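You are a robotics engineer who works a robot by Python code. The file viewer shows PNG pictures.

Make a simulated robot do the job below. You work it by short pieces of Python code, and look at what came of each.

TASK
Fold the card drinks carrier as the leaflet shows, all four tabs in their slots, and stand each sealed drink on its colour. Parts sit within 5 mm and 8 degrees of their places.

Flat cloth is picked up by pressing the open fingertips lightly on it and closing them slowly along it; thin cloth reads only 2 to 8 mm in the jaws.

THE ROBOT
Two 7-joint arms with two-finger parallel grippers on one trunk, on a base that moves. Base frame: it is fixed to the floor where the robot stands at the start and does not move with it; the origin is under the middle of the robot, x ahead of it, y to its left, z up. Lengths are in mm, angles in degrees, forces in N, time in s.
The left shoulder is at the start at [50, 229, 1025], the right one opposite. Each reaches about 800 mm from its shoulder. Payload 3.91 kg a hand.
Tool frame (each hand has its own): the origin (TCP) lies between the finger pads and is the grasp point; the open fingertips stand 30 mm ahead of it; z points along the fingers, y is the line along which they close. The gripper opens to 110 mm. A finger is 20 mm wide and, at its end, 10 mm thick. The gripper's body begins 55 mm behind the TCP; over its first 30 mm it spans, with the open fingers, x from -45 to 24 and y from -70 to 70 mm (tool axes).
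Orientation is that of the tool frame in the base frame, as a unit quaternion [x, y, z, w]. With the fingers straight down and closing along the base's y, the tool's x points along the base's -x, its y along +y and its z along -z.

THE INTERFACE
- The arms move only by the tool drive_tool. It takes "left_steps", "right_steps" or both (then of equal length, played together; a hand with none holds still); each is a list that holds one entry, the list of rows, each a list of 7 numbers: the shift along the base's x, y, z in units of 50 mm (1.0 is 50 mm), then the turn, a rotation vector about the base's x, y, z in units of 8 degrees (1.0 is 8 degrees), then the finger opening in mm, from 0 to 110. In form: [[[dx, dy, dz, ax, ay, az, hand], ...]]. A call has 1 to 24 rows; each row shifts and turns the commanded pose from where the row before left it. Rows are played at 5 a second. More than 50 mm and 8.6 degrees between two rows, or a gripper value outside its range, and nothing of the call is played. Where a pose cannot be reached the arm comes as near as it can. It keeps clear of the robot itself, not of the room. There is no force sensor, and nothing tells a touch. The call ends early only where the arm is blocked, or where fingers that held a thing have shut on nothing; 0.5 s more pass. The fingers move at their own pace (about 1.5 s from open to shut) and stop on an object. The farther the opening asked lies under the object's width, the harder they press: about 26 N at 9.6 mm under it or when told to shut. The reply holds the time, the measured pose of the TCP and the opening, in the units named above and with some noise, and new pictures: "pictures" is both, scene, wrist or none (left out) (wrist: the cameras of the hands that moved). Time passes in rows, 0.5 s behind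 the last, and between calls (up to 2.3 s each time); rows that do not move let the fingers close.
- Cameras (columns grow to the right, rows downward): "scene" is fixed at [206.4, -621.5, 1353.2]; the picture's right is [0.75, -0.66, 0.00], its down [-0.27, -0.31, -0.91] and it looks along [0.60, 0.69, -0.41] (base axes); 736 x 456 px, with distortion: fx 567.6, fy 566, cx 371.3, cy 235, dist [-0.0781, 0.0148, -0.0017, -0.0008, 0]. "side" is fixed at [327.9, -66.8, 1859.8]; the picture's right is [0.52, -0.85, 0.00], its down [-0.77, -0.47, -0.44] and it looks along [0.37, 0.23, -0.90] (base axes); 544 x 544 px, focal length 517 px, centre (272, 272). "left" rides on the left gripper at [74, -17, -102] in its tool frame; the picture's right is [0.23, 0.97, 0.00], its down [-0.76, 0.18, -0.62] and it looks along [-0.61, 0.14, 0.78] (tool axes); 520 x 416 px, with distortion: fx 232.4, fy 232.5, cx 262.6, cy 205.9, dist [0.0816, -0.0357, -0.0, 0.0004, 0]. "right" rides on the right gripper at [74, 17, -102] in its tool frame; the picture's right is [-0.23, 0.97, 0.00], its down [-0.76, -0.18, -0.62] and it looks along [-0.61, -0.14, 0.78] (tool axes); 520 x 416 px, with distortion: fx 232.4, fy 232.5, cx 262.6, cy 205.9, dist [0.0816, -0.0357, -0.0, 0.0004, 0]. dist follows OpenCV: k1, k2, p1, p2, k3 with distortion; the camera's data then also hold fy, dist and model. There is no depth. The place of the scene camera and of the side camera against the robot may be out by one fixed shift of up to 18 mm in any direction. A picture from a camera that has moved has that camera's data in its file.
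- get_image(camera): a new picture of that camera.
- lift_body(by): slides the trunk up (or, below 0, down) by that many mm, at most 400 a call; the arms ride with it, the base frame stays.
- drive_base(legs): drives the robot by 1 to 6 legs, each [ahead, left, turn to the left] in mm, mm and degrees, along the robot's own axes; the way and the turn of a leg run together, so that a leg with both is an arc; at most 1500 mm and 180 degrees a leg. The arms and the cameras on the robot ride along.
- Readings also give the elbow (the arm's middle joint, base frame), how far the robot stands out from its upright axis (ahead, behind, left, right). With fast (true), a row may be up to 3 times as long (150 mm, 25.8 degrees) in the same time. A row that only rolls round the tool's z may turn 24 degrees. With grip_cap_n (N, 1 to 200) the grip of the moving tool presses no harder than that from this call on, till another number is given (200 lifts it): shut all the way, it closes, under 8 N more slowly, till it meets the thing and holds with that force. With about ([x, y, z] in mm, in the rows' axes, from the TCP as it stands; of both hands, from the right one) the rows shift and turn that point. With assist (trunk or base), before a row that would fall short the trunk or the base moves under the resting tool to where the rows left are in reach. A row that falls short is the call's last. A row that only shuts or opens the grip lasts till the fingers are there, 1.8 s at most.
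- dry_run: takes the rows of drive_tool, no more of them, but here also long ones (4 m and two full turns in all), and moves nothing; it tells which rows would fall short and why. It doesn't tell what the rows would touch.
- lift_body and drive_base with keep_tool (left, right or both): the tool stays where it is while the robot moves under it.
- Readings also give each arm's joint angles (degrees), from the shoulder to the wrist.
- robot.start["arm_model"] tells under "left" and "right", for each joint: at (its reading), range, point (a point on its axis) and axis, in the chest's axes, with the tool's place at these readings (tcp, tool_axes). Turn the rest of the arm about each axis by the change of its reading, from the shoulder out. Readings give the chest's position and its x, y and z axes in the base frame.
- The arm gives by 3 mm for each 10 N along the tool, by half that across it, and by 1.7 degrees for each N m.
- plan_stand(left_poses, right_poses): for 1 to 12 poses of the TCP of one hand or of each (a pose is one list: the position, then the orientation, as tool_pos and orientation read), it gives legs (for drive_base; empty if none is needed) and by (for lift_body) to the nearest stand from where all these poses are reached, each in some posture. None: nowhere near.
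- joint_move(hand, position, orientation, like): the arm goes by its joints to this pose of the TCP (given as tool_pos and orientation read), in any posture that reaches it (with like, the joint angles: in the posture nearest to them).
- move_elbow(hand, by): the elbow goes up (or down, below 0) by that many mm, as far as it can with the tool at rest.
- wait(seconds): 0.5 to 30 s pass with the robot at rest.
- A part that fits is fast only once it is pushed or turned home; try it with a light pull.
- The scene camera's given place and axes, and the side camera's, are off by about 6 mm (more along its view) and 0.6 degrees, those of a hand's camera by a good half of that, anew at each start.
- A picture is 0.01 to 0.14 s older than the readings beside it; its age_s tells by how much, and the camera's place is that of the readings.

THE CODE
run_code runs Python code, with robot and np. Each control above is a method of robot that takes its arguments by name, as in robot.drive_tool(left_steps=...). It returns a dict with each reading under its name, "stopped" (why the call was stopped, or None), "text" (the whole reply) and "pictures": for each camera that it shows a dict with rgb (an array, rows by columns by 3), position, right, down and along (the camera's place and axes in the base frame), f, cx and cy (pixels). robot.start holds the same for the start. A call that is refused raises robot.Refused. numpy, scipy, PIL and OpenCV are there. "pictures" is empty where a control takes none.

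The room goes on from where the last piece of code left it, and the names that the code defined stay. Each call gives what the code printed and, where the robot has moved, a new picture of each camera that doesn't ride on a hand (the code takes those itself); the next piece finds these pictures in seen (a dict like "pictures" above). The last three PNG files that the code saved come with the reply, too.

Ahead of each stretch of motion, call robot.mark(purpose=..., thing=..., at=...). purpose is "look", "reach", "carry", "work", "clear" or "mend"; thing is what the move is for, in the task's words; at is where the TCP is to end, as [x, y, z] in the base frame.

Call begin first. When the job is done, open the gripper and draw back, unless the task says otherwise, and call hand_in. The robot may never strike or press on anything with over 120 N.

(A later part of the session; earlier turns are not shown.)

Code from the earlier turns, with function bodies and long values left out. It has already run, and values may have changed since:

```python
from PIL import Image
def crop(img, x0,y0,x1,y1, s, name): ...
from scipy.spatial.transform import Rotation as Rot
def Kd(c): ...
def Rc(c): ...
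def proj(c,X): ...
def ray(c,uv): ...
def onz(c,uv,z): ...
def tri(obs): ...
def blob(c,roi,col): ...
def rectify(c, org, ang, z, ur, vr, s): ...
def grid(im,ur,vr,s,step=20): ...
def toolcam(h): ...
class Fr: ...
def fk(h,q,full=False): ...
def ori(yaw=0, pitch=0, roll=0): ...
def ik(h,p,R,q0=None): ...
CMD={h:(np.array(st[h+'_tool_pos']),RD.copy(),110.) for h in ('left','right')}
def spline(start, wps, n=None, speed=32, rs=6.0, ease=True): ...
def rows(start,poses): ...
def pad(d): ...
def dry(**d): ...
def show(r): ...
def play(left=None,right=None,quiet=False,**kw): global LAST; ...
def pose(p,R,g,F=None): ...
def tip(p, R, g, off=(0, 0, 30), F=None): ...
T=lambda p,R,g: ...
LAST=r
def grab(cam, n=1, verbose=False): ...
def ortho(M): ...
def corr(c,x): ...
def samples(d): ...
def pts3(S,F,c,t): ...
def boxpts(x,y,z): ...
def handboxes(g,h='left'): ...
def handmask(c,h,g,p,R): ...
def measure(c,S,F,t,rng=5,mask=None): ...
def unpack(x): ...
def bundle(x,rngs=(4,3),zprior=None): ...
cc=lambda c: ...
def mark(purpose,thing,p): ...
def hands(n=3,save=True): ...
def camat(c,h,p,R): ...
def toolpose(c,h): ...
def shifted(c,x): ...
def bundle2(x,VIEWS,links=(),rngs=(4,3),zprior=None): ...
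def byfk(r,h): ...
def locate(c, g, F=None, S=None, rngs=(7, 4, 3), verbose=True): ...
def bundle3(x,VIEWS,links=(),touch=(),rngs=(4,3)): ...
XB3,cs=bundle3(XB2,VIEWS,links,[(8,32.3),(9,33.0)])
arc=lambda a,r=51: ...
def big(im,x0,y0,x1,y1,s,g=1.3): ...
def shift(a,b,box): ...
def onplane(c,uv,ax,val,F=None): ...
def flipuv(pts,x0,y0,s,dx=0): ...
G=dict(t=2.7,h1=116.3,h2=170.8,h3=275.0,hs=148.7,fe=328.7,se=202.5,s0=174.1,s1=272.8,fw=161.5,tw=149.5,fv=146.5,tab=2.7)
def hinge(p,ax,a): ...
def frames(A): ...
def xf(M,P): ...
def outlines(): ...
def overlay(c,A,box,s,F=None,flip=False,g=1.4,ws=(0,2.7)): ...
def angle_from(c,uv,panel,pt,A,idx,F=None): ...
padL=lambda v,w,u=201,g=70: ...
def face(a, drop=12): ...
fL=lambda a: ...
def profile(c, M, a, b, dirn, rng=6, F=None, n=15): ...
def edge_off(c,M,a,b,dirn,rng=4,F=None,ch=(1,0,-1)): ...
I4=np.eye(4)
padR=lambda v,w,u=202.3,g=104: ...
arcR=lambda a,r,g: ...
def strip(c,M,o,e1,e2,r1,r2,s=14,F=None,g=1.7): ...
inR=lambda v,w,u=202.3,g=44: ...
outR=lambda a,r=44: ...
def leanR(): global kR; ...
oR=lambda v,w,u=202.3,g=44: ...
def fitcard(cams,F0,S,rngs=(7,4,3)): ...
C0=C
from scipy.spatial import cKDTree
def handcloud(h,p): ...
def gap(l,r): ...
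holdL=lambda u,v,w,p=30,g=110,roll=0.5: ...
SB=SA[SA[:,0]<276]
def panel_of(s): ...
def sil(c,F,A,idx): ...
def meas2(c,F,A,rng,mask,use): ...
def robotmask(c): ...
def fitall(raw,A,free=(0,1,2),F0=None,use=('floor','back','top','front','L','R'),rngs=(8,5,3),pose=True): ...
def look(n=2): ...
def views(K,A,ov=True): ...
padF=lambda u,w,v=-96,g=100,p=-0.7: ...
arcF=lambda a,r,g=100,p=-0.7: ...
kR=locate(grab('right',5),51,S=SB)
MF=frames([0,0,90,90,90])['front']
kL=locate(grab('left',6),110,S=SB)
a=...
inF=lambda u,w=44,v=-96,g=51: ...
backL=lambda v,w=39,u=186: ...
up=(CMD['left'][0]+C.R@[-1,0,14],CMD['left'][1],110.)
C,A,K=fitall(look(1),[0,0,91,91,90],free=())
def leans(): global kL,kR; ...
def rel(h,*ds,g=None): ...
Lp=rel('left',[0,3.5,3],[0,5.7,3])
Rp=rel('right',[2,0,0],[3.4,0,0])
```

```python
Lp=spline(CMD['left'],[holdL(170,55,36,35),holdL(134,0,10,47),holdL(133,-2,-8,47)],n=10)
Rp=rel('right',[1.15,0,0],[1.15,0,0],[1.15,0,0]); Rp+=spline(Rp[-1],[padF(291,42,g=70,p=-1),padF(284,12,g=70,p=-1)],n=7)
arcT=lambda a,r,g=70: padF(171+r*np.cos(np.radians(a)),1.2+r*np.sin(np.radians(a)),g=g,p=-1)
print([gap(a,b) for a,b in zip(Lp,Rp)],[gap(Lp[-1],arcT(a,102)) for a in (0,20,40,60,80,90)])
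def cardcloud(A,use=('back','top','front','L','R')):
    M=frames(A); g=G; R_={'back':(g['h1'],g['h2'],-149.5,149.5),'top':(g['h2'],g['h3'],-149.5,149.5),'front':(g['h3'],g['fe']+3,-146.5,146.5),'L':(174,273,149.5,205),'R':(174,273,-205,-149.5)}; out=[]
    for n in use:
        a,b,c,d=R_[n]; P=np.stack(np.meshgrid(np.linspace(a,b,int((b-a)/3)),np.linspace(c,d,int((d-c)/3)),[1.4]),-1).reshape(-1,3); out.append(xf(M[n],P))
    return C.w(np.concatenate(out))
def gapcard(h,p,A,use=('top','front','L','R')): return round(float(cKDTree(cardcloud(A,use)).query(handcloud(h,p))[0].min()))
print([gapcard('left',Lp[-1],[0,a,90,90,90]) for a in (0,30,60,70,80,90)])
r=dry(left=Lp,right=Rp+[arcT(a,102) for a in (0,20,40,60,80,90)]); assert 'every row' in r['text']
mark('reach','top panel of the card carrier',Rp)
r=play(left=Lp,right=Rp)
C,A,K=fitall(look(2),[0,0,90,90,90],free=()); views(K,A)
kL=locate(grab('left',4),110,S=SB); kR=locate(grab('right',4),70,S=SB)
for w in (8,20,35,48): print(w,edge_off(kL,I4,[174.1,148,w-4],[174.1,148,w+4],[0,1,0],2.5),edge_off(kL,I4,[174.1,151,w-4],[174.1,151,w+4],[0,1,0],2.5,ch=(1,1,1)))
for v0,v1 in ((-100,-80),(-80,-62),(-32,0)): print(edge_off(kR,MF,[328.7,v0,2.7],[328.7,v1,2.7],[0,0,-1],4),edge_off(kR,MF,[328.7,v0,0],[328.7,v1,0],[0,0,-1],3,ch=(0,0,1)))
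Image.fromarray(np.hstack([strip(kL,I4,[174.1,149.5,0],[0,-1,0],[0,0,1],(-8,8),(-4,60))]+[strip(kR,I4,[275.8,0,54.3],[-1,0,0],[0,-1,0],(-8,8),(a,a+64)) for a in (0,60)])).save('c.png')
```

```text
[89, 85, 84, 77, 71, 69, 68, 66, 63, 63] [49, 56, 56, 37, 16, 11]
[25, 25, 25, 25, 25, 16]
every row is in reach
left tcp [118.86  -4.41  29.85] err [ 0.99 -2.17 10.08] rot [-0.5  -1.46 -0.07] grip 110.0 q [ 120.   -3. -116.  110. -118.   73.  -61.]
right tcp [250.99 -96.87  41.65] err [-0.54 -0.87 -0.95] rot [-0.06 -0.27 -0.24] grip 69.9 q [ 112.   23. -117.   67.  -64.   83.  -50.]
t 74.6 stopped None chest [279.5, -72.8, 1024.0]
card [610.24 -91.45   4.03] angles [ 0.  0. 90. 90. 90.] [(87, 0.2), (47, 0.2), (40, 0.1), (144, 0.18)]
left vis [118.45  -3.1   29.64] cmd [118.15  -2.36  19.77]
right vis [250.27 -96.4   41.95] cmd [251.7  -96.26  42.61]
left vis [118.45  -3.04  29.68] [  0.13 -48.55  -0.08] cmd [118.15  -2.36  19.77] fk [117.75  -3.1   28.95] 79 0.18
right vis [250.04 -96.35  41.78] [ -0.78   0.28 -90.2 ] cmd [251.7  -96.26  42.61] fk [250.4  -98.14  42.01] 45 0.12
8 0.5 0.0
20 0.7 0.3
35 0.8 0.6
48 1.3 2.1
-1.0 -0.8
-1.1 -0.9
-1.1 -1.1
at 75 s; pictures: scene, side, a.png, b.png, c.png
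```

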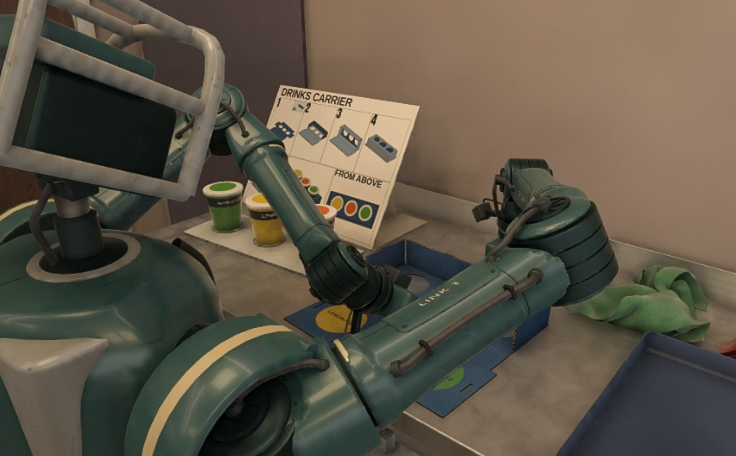

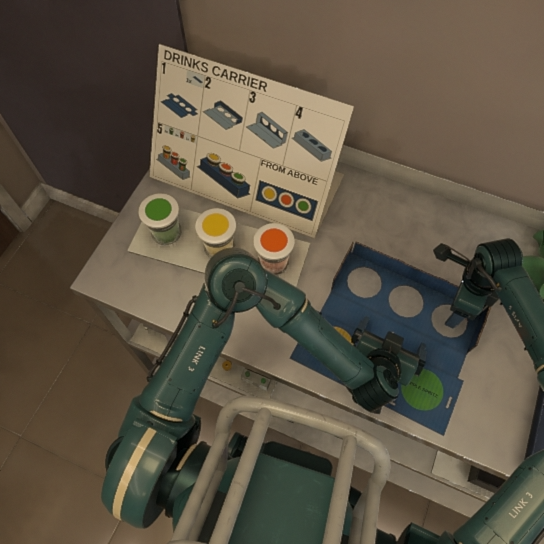

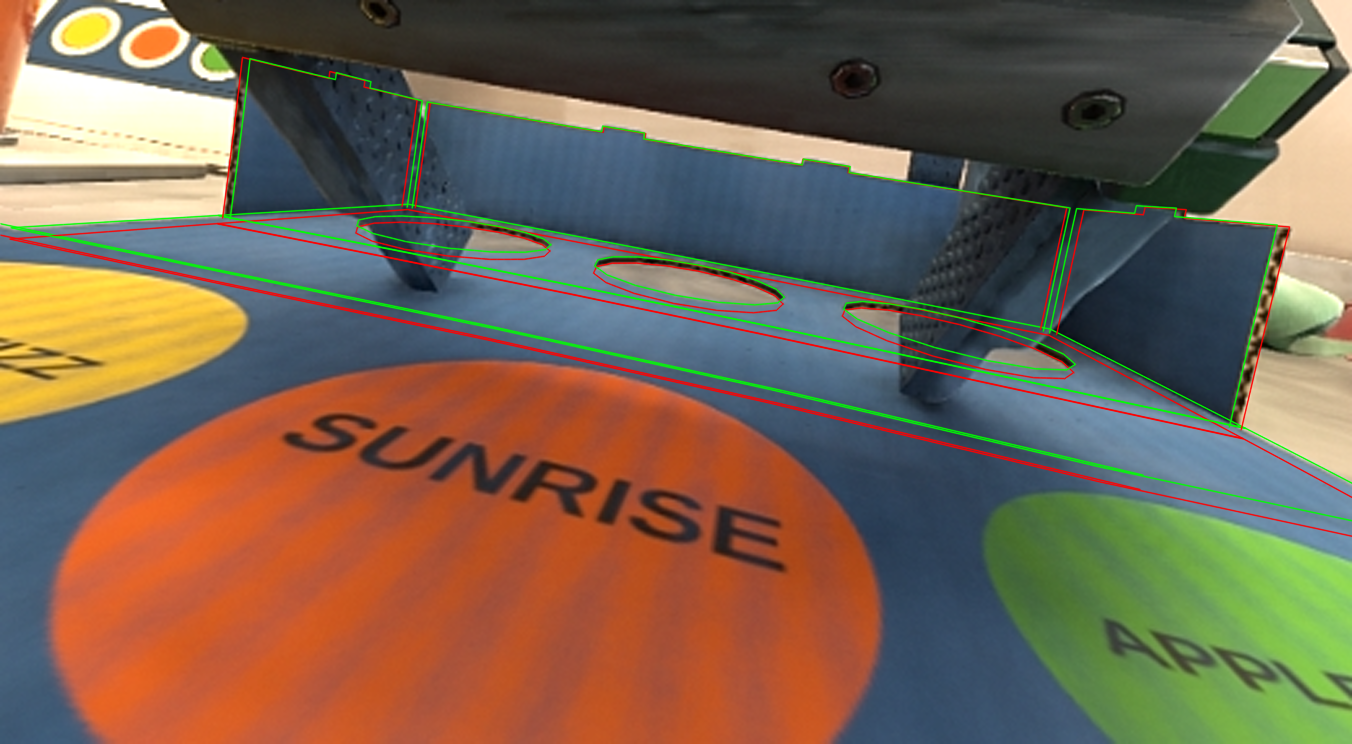

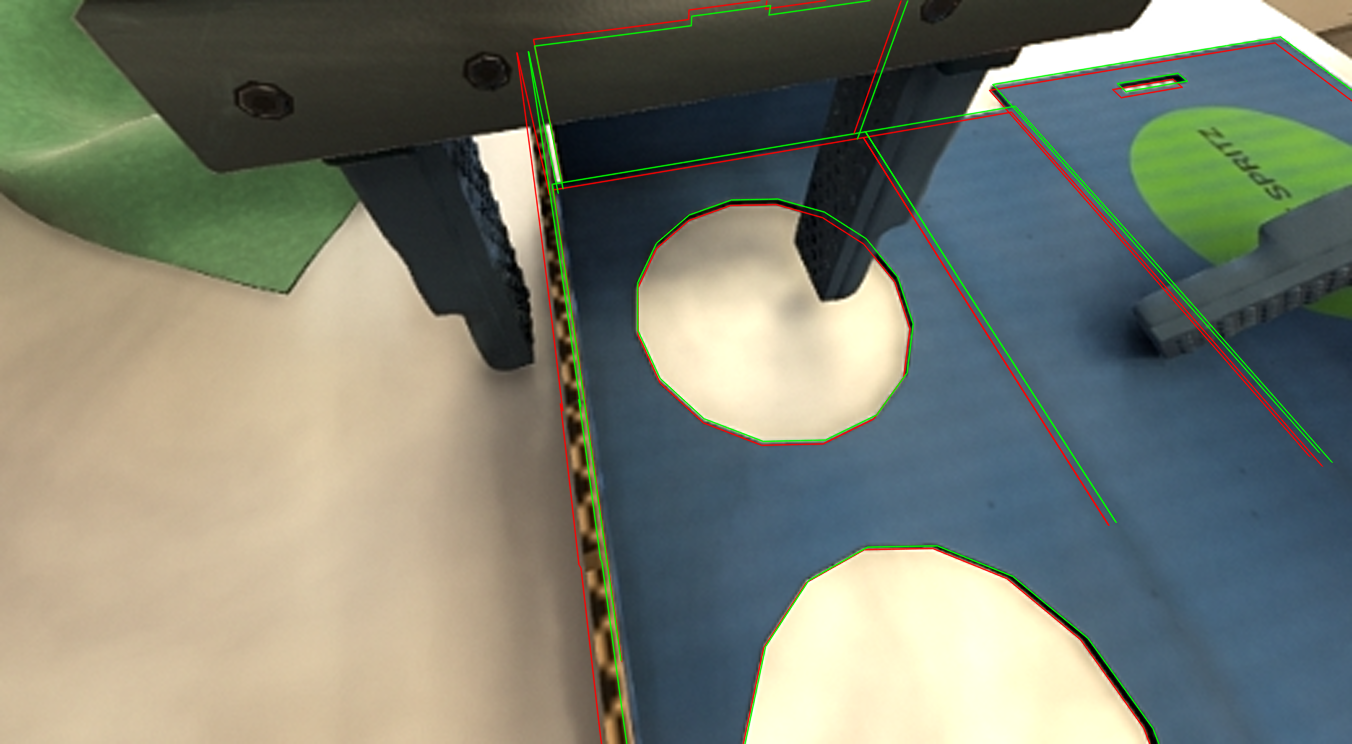

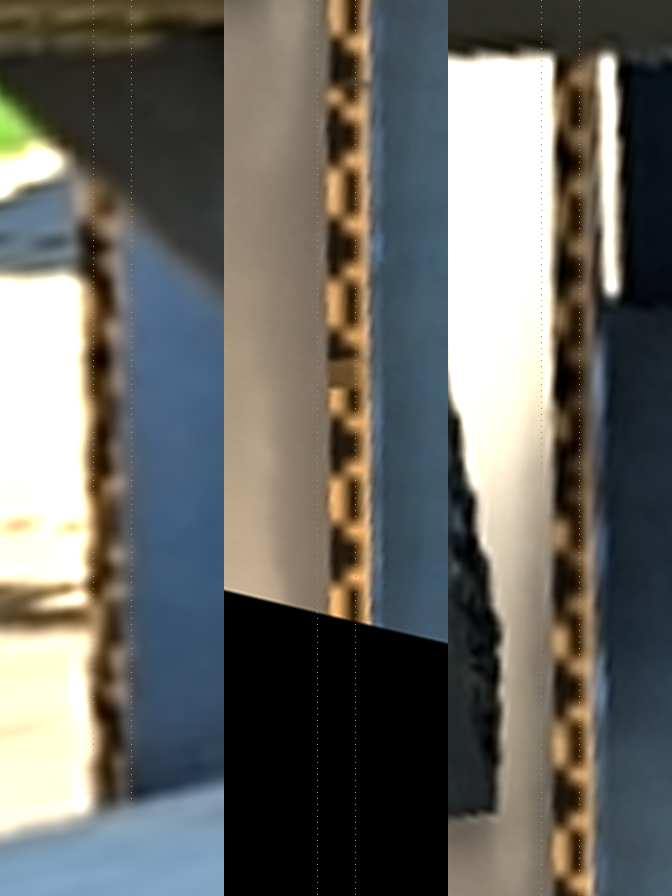

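```python
pT=lambda u,w,g=70: padF(u-0.3,w,g=g,p=-1)
arcT=lambda a,r,g=70: pT(170.3+r*np.cos(np.radians(a)),1.2+r*np.sin(np.radians(a)),g)
Rp=[pT(282,3),pT(280,-1.0),pT(276,-1.0),pT(271.8,-1.0),pT(271.2,-0.2)]+[arcT(a,100.8) for a in (2.5,7,13,20)]
mark('work','top panel of the card carrier',Rp)
r=play(right=Rp)
C,A,K=fitall(look(2),[0,18,91,89.3,90],free=(0,1),rngs=(14,8,5,3)); views(K,A)
print(C.l(K['right']['tp'][0]+K['right']['tp'][1]@[0,LAST['right_grip_width']/2,30]))
```

```text
left tcp [118.94  -4.42  30.35] err [ 0.79 -2.06 10.58] rot [-0.5  -1.67 -0.08] grip 110.0 q [ 120.   -2. -116.  110. -118.   73.  -61.]
right tcp [ 233.26 -100.69   64.45] err [ 1.01 -4.69 -1.83] rot [-0.22 -0.1  -0.62] grip 70.7 q [ 115.   25. -116.   72.  -64.   84.  -47.]
t 76.8 stopped None chest [279.8, -72.9, 1024.0]
card [607.82 -89.46   3.08] angles [ 1.7  15.29 91.   89.3  90.  ] [(93, 0.15), (60, 0.22), (43, 0.2), (140, 0.2)]
left vis [120.89  -3.39  30.29] cmd [120.48  -2.52  19.77]
right vis [236.46 -95.79  64.08] cmd [236.11 -94.26  66.28]
[271.45 -95.64  33.67]
at 77 s; pictures: scene, side, a.png, b.png, c.png
```

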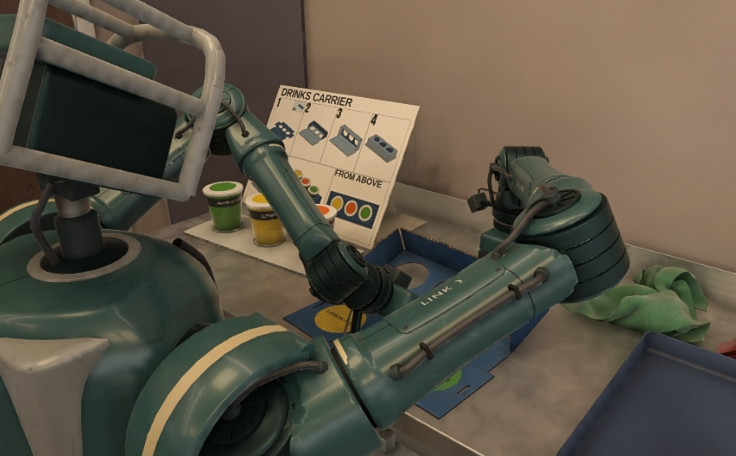

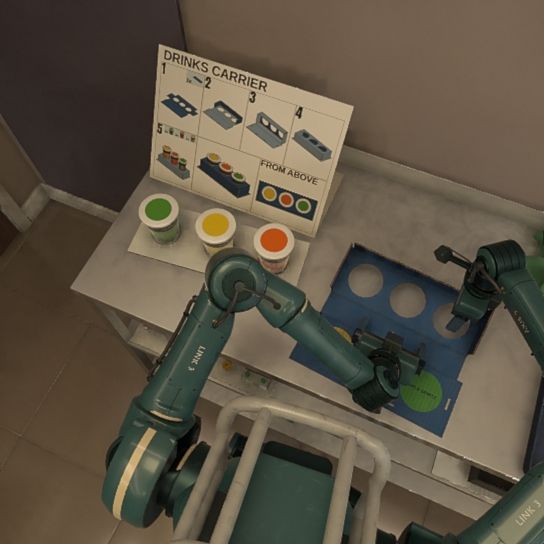

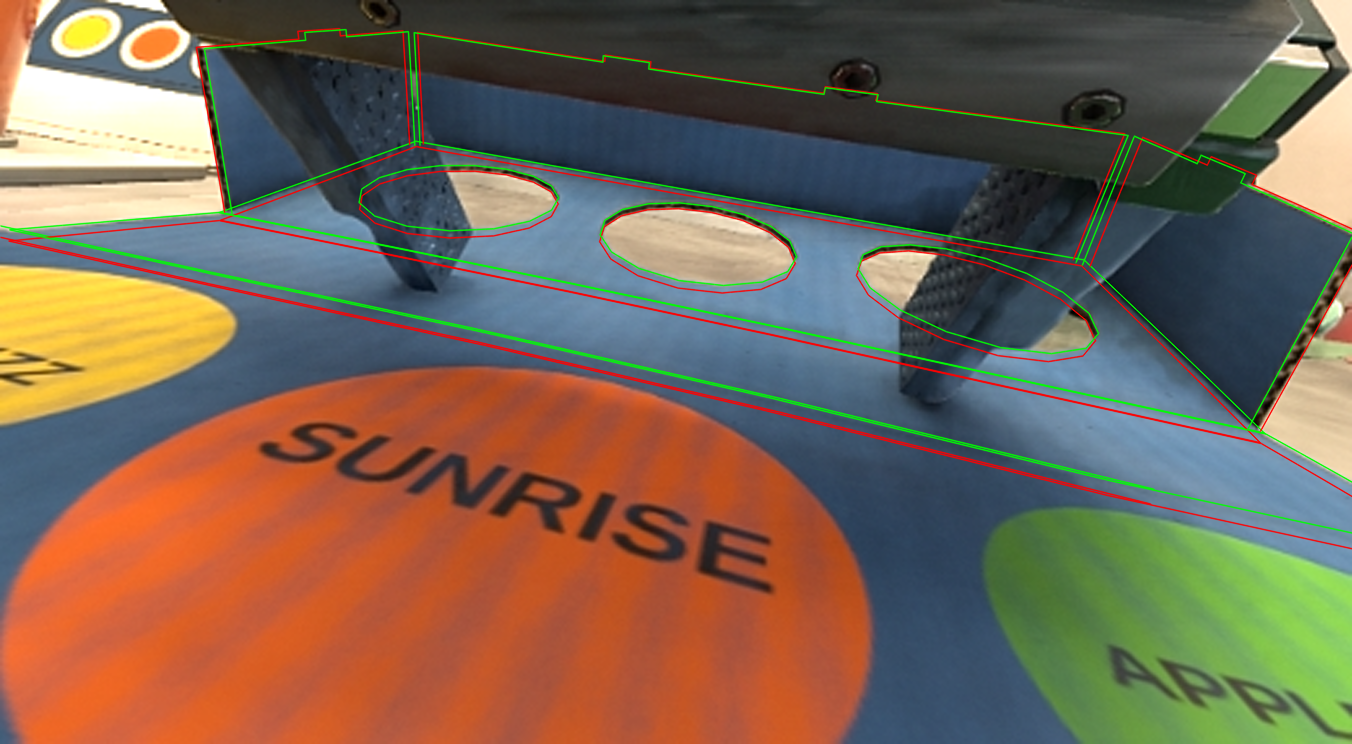

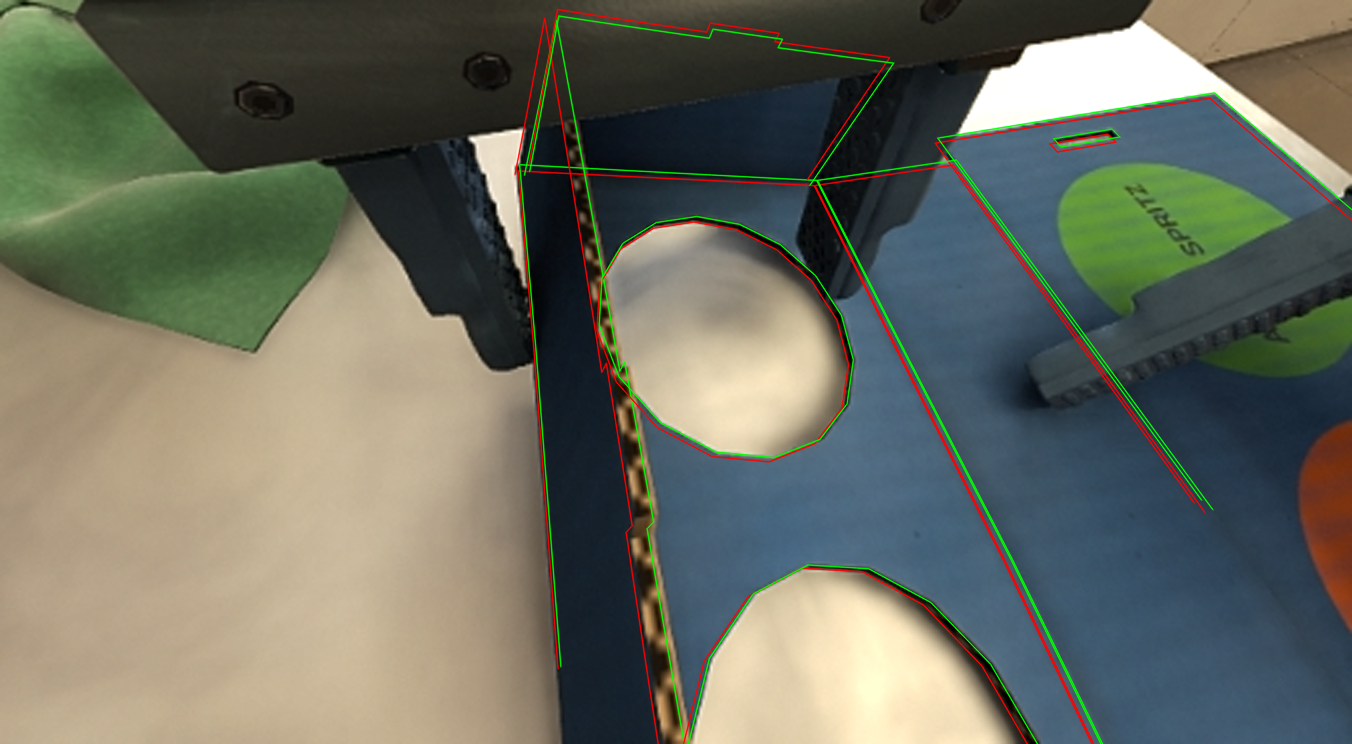

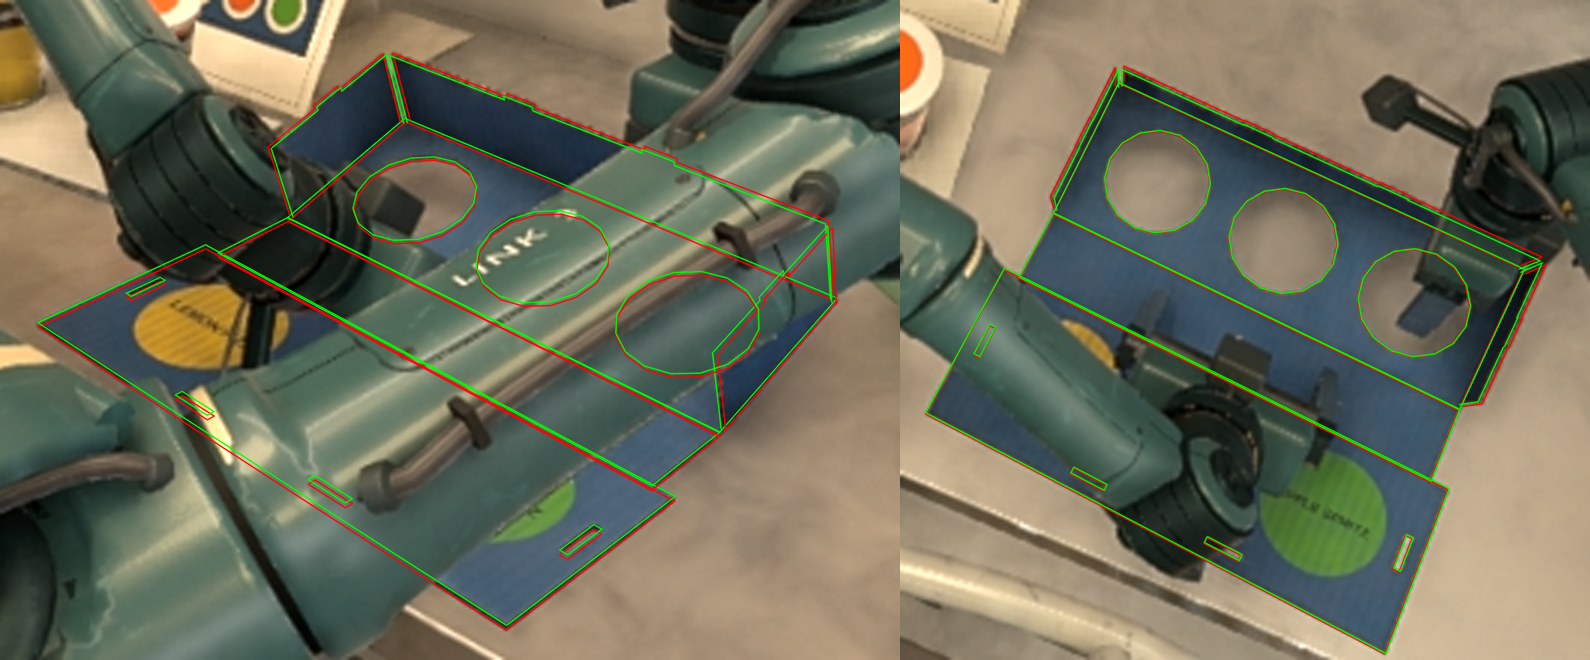

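```python
p,R,g=CMD['left']; Lp=[(p+[0,0,-3.5],C.R@Rot.from_euler('x',0.5,degrees=True).as_matrix()@C.R.T@R,g)]
pT=lambda u,w,g=70: tip([u+1.7,-94.5,w],ori(-89.3,-1),g,off=(0,g/2,30))
arcT=lambda a,r,g=70: pT(171+r*np.cos(np.radians(a)),1.35+r*np.sin(np.radians(a)),g)
Rp=[arcT(a,r) for a,r in ((20,102),(25,101.7),(32,101.5),(40,101.3),(48,101.3),(56,101.3))]
mark('work','top panel of the card carrier',Rp)
r=play(left=Lp,right=Rp)
C,A,K=fitall(look(2),[0,52,91,89.3,90],free=(0,1),rngs=(14,8,5,3)); views(K,A)
print(C.l(K['right']['tp'][0]+K['right']['tp'][1]@[0,LAST['right_grip_width']/2,30]), xf(frames(A)['front'],[275.8,-96,0]))
```

```text
left tcp [121.15  -5.56  29.05] err [ 0.67 -3.04 12.78] rot [-0.99 -2.34 -0.09] grip 110.0 q [ 120.   -3. -116.  110. -119.   73.  -60.]
right tcp [196.09 -98.12 118.35] err [ 1.21 -3.19  2.42] rot [-0.16 -0.67 -0.22] grip 71.0 q [ 123.   29. -115.   81.  -61.   88.  -42.]
t 78.4 stopped None chest [279.3, -72.8, 1023.8]
card [607.72 -89.01   2.93] angles [ 0.05 54.57 91.   89.3  90.  ] [(72, 0.24), (46, 0.23), (40, 0.46), (128, 0.2)]
left vis [120.89  -3.82  29.18] cmd [120.56  -2.65  16.27]
right vis [196.09 -96.51 117.42] cmd [195.21 -94.86 115.94]
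[231.71 -96.31  87.58] [[232.44 -96.    87.95]]
at 78 s; pictures: scene, side, a.png, b.png, c.png
```

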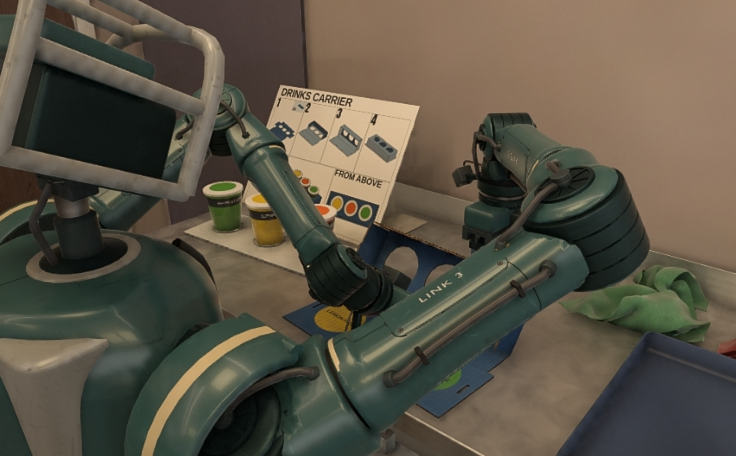

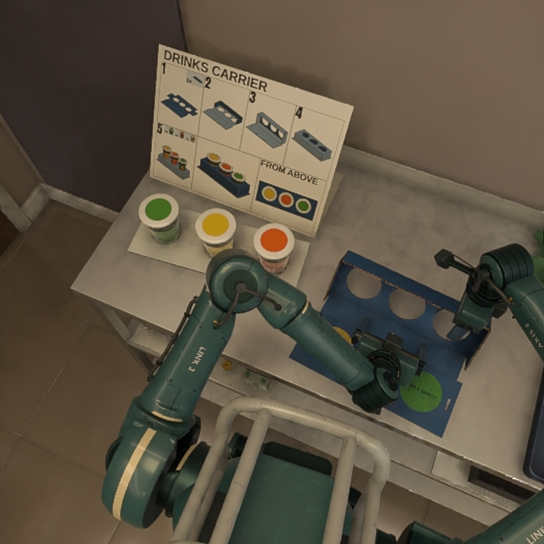

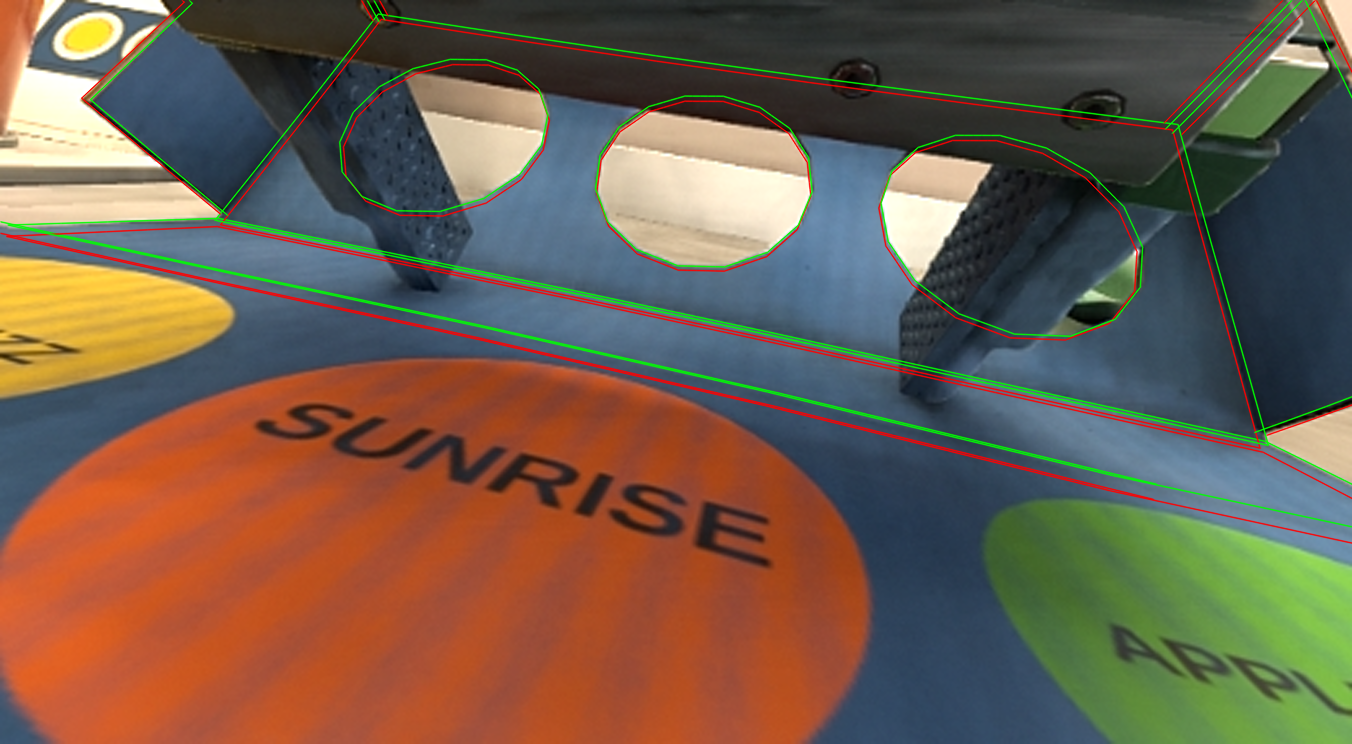

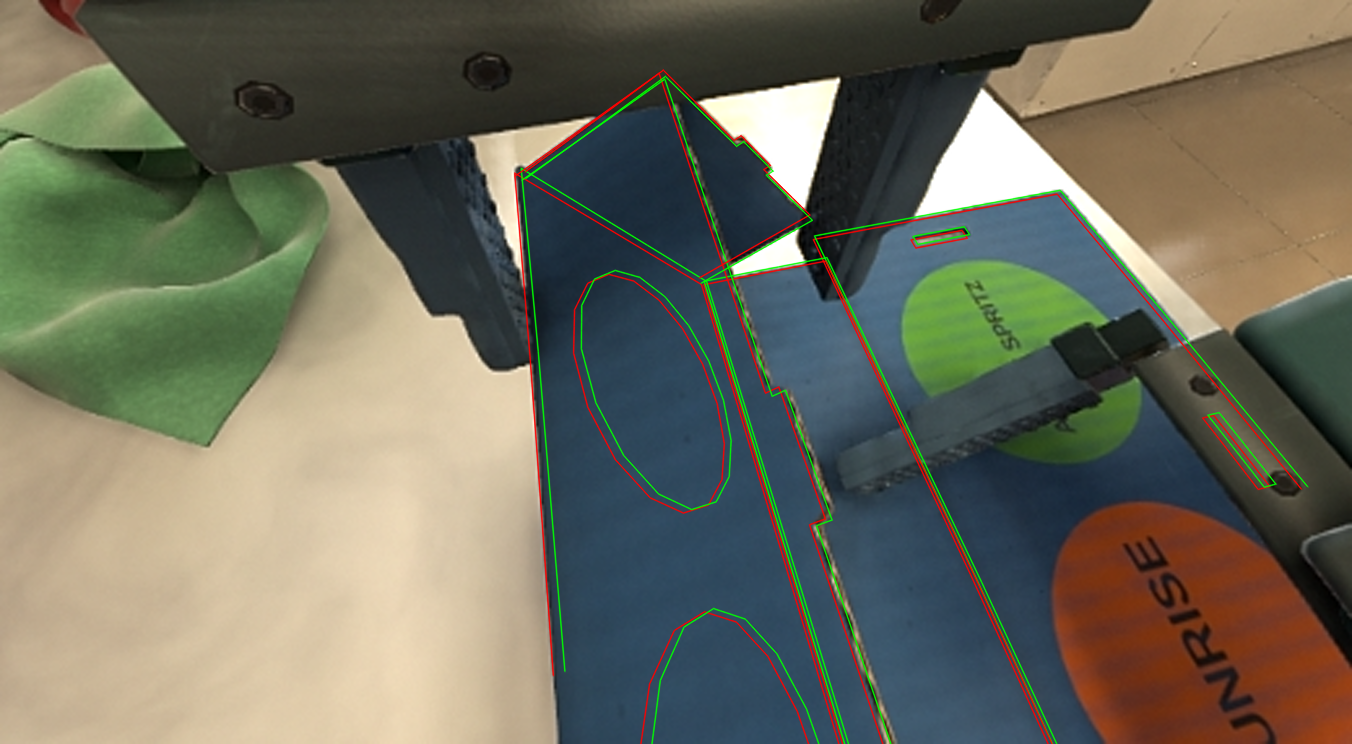

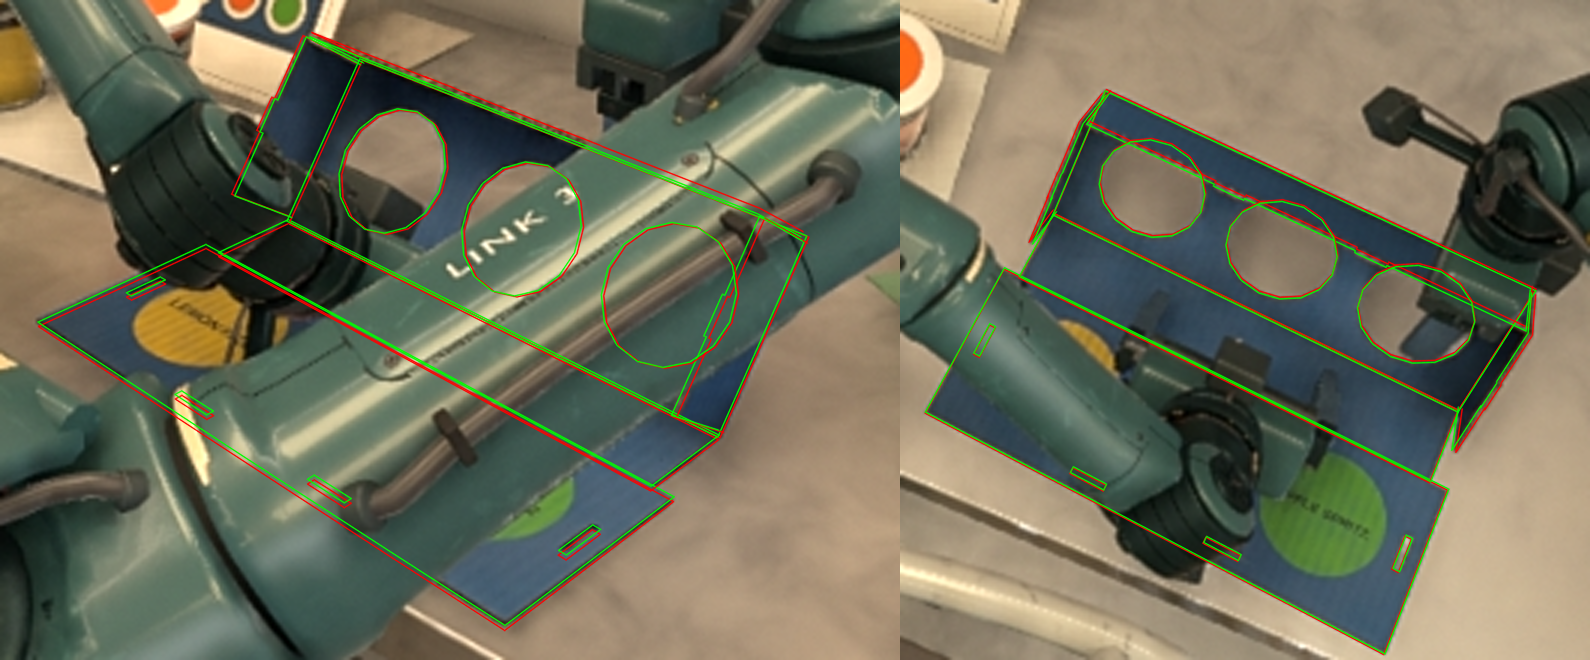

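```python
pT=lambda u,w,g=70,v=-95.5: tip([u+1.7,v,w],ori(-89.7,-1),g,off=(0,g/2,30))
arcT=lambda a,r,g=70: pT(171+r*np.cos(np.radians(a)),1.35+r*np.sin(np.radians(a)),g)
Rp=[arcT(a,101.3) for a in (63,71,79,86,90.5)]
r=dry(right=Rp); assert 'every row' in r['text']
mark('work','top panel of the card carrier',Rp)
r=play(right=Rp)
C,A,K=fitall(look(2),[0,89,91,89.3,90],free=(0,1),rngs=(8,5,3)); views(K,A)
print(C.l(K['right']['tp'][0]+K['right']['tp'][1]@[0,LAST['right_grip_width']/2,30]), xf(frames(A)['front'],[275.8,-96,0]))
```

```text
every row is in reach
left tcp [121.05  -5.48  29.05] err [ 0.49 -2.83 12.78] rot [-0.98 -2.34 -0.09] grip 110.0 q [ 120.   -3. -116.  110. -119.   73.  -60.]
right tcp [137.07 -97.52 136.05] err [-0.27 -1.83  2.8 ] rot [ 0.   -1.    0.01] grip 70.4 q [ 129.   35. -114.   95.  -59.   88.  -34.]
t 79.7 stopped None chest [279.9, -74.0, 1024.8]
card [608.22 -88.56   2.69] angles [-0.07 88.75 91.   89.3  90.  ] [(69, 0.14), (20, 0.27), (15, 0.56), (47, 0.17)]
left vis [120.66  -3.69  29.25] cmd [120.06  -2.58  16.27]
right vis [138.35 -95.95 136.85] cmd [137.23 -95.54 133.25]
[173.77 -95.43 107.11] [[173.41 -96.   107.41]]
at 80 s; pictures: scene, side, a.png, b.png, c.png
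```

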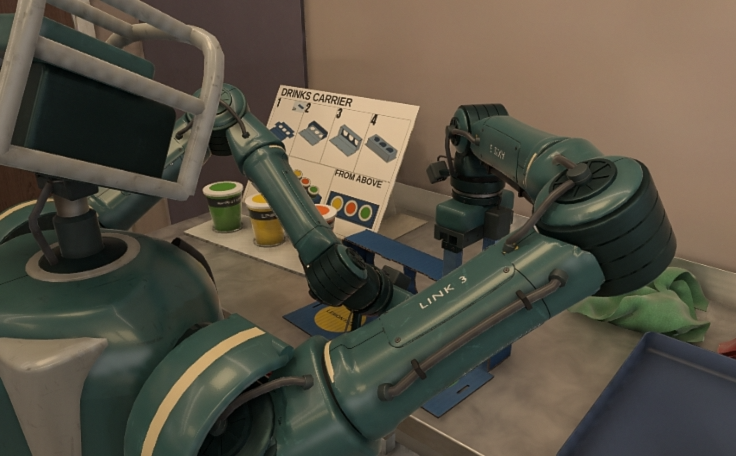

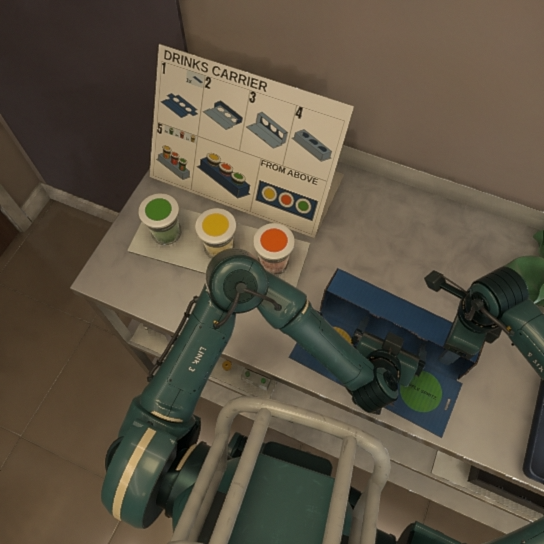

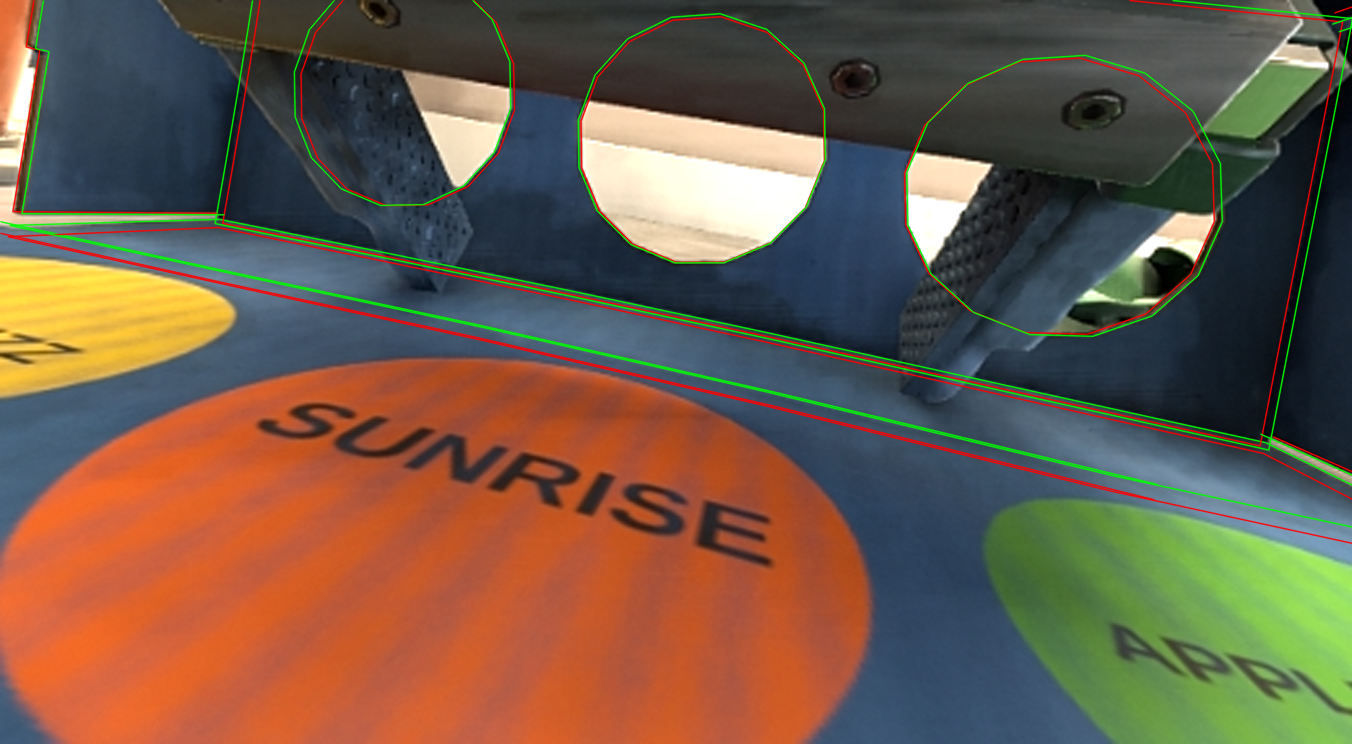

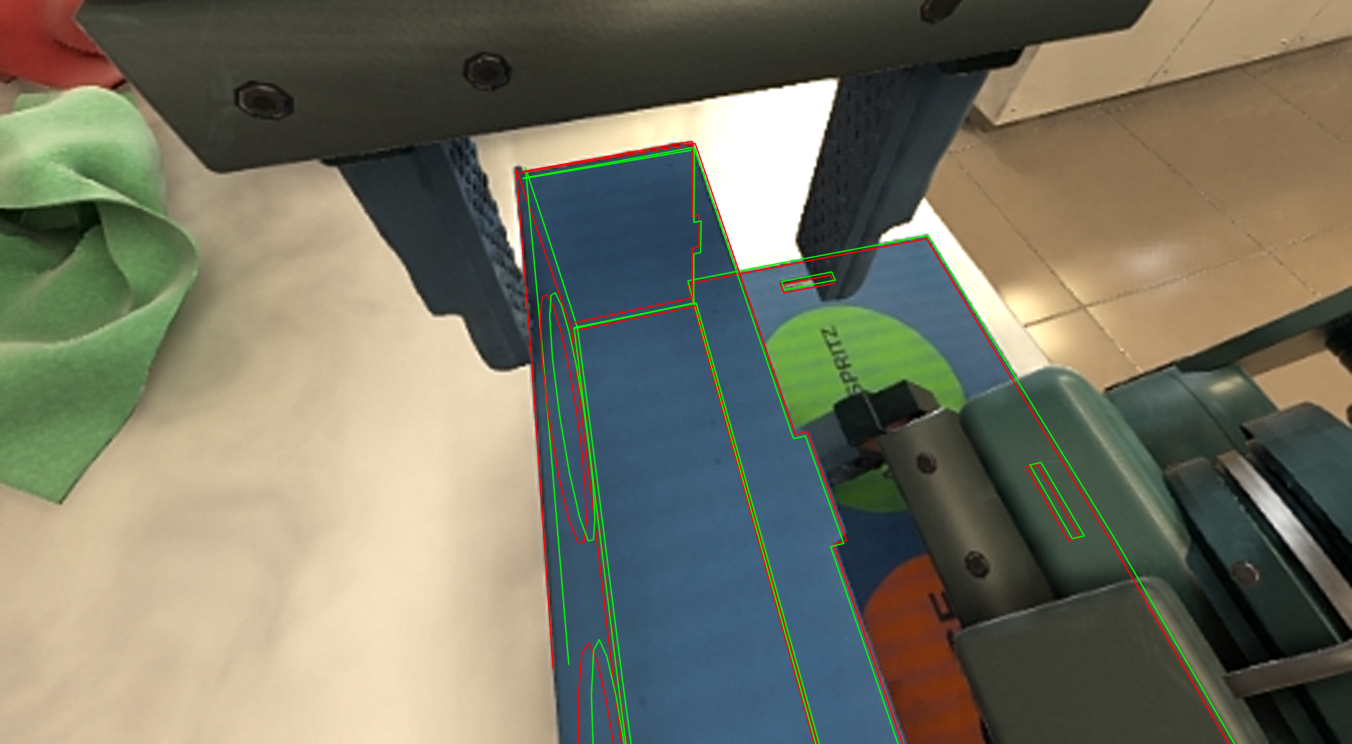

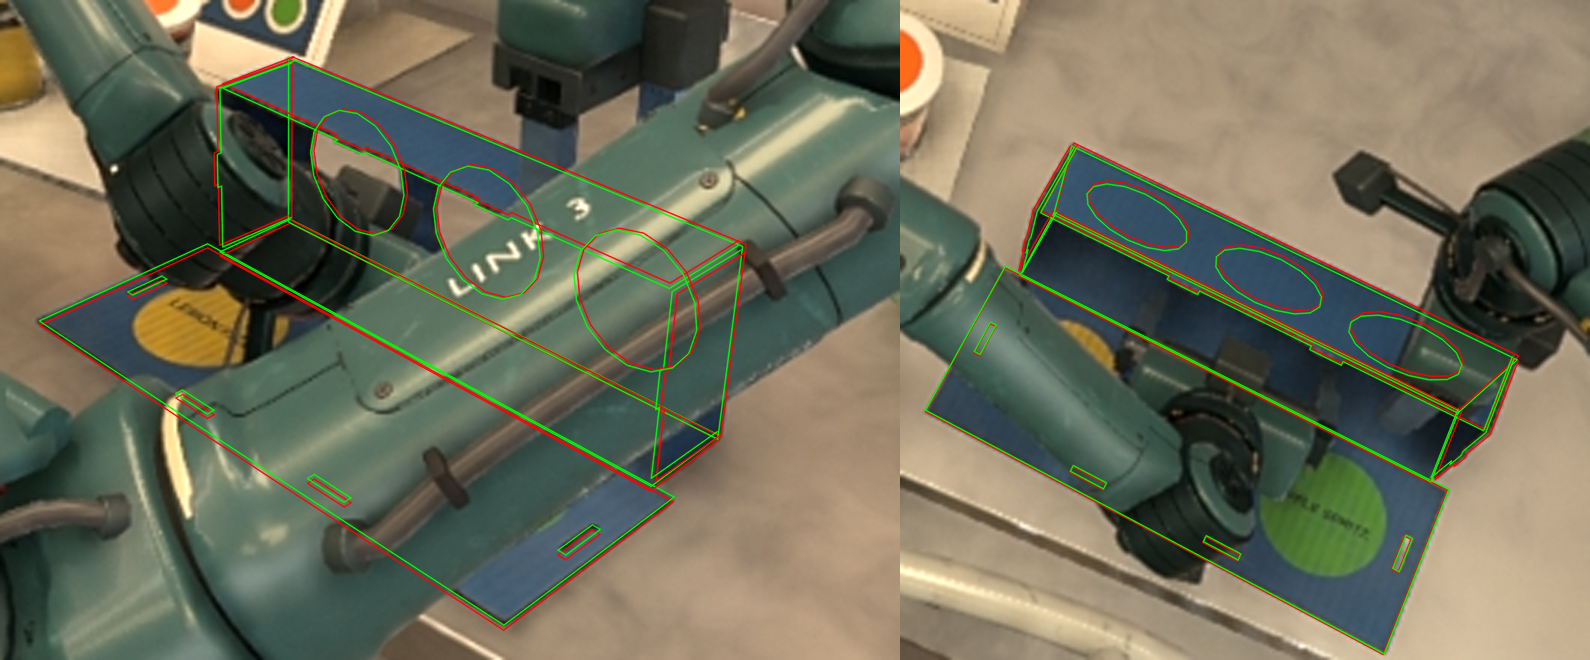

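```python
C=Fr([607.72,-89.01,C.o[2]],2.93)
Rp=[arcT(a,r) for a,r in ((85,102),(74,102.5),(63,103),(54,104),(47,108),(42,116))]
mark('clear','top panel of the card carrier',Rp)
r=play(right=Rp)
C,A,K=fitall(look(2),[0,43,91,89.3,90],free=(0,1),rngs=(14,8,5,3)); views(K,A)
print(C.l(K['right']['tp'][0]+K['right']['tp'][1]@[0,LAST['right_grip_width']/2,30]), xf(frames(A)['front'],[275.8,-96,0]))
```

```text
left tcp [120.96  -5.48  29.15] err [ 0.39 -2.82 12.88] rot [-0.98 -2.34 -0.09] grip 110.0 q [ 120.   -3. -116.  110. -119.   73.  -60.]
right tcp [221.41 -98.94 109.95] err [-3.02 -3.25  0.38] rot [-0.06 -0.11 -0.31] grip 69.9 q [ 120.   26. -115.   73.  -61.   89.  -46.]
t 81.5 stopped None chest [280.1, -74.0, 1024.7]
card [607.7  -88.84   2.86] angles [ 0.11 40.87 91.   89.3  90.  ] [(80, 0.19), (45, 0.2), (49, 0.33), (143, 0.2)]
left vis [120.52  -3.71  29.21] cmd [120.58  -2.67  16.27]
right vis [221.05 -96.14 112.17] cmd [224.57 -95.56 109.58]
[256.02 -96.18  82.2 ] [[251.13 -96.    71.07]]
at 82 s; pictures: scene, side, a.png, b.png, c.png
```

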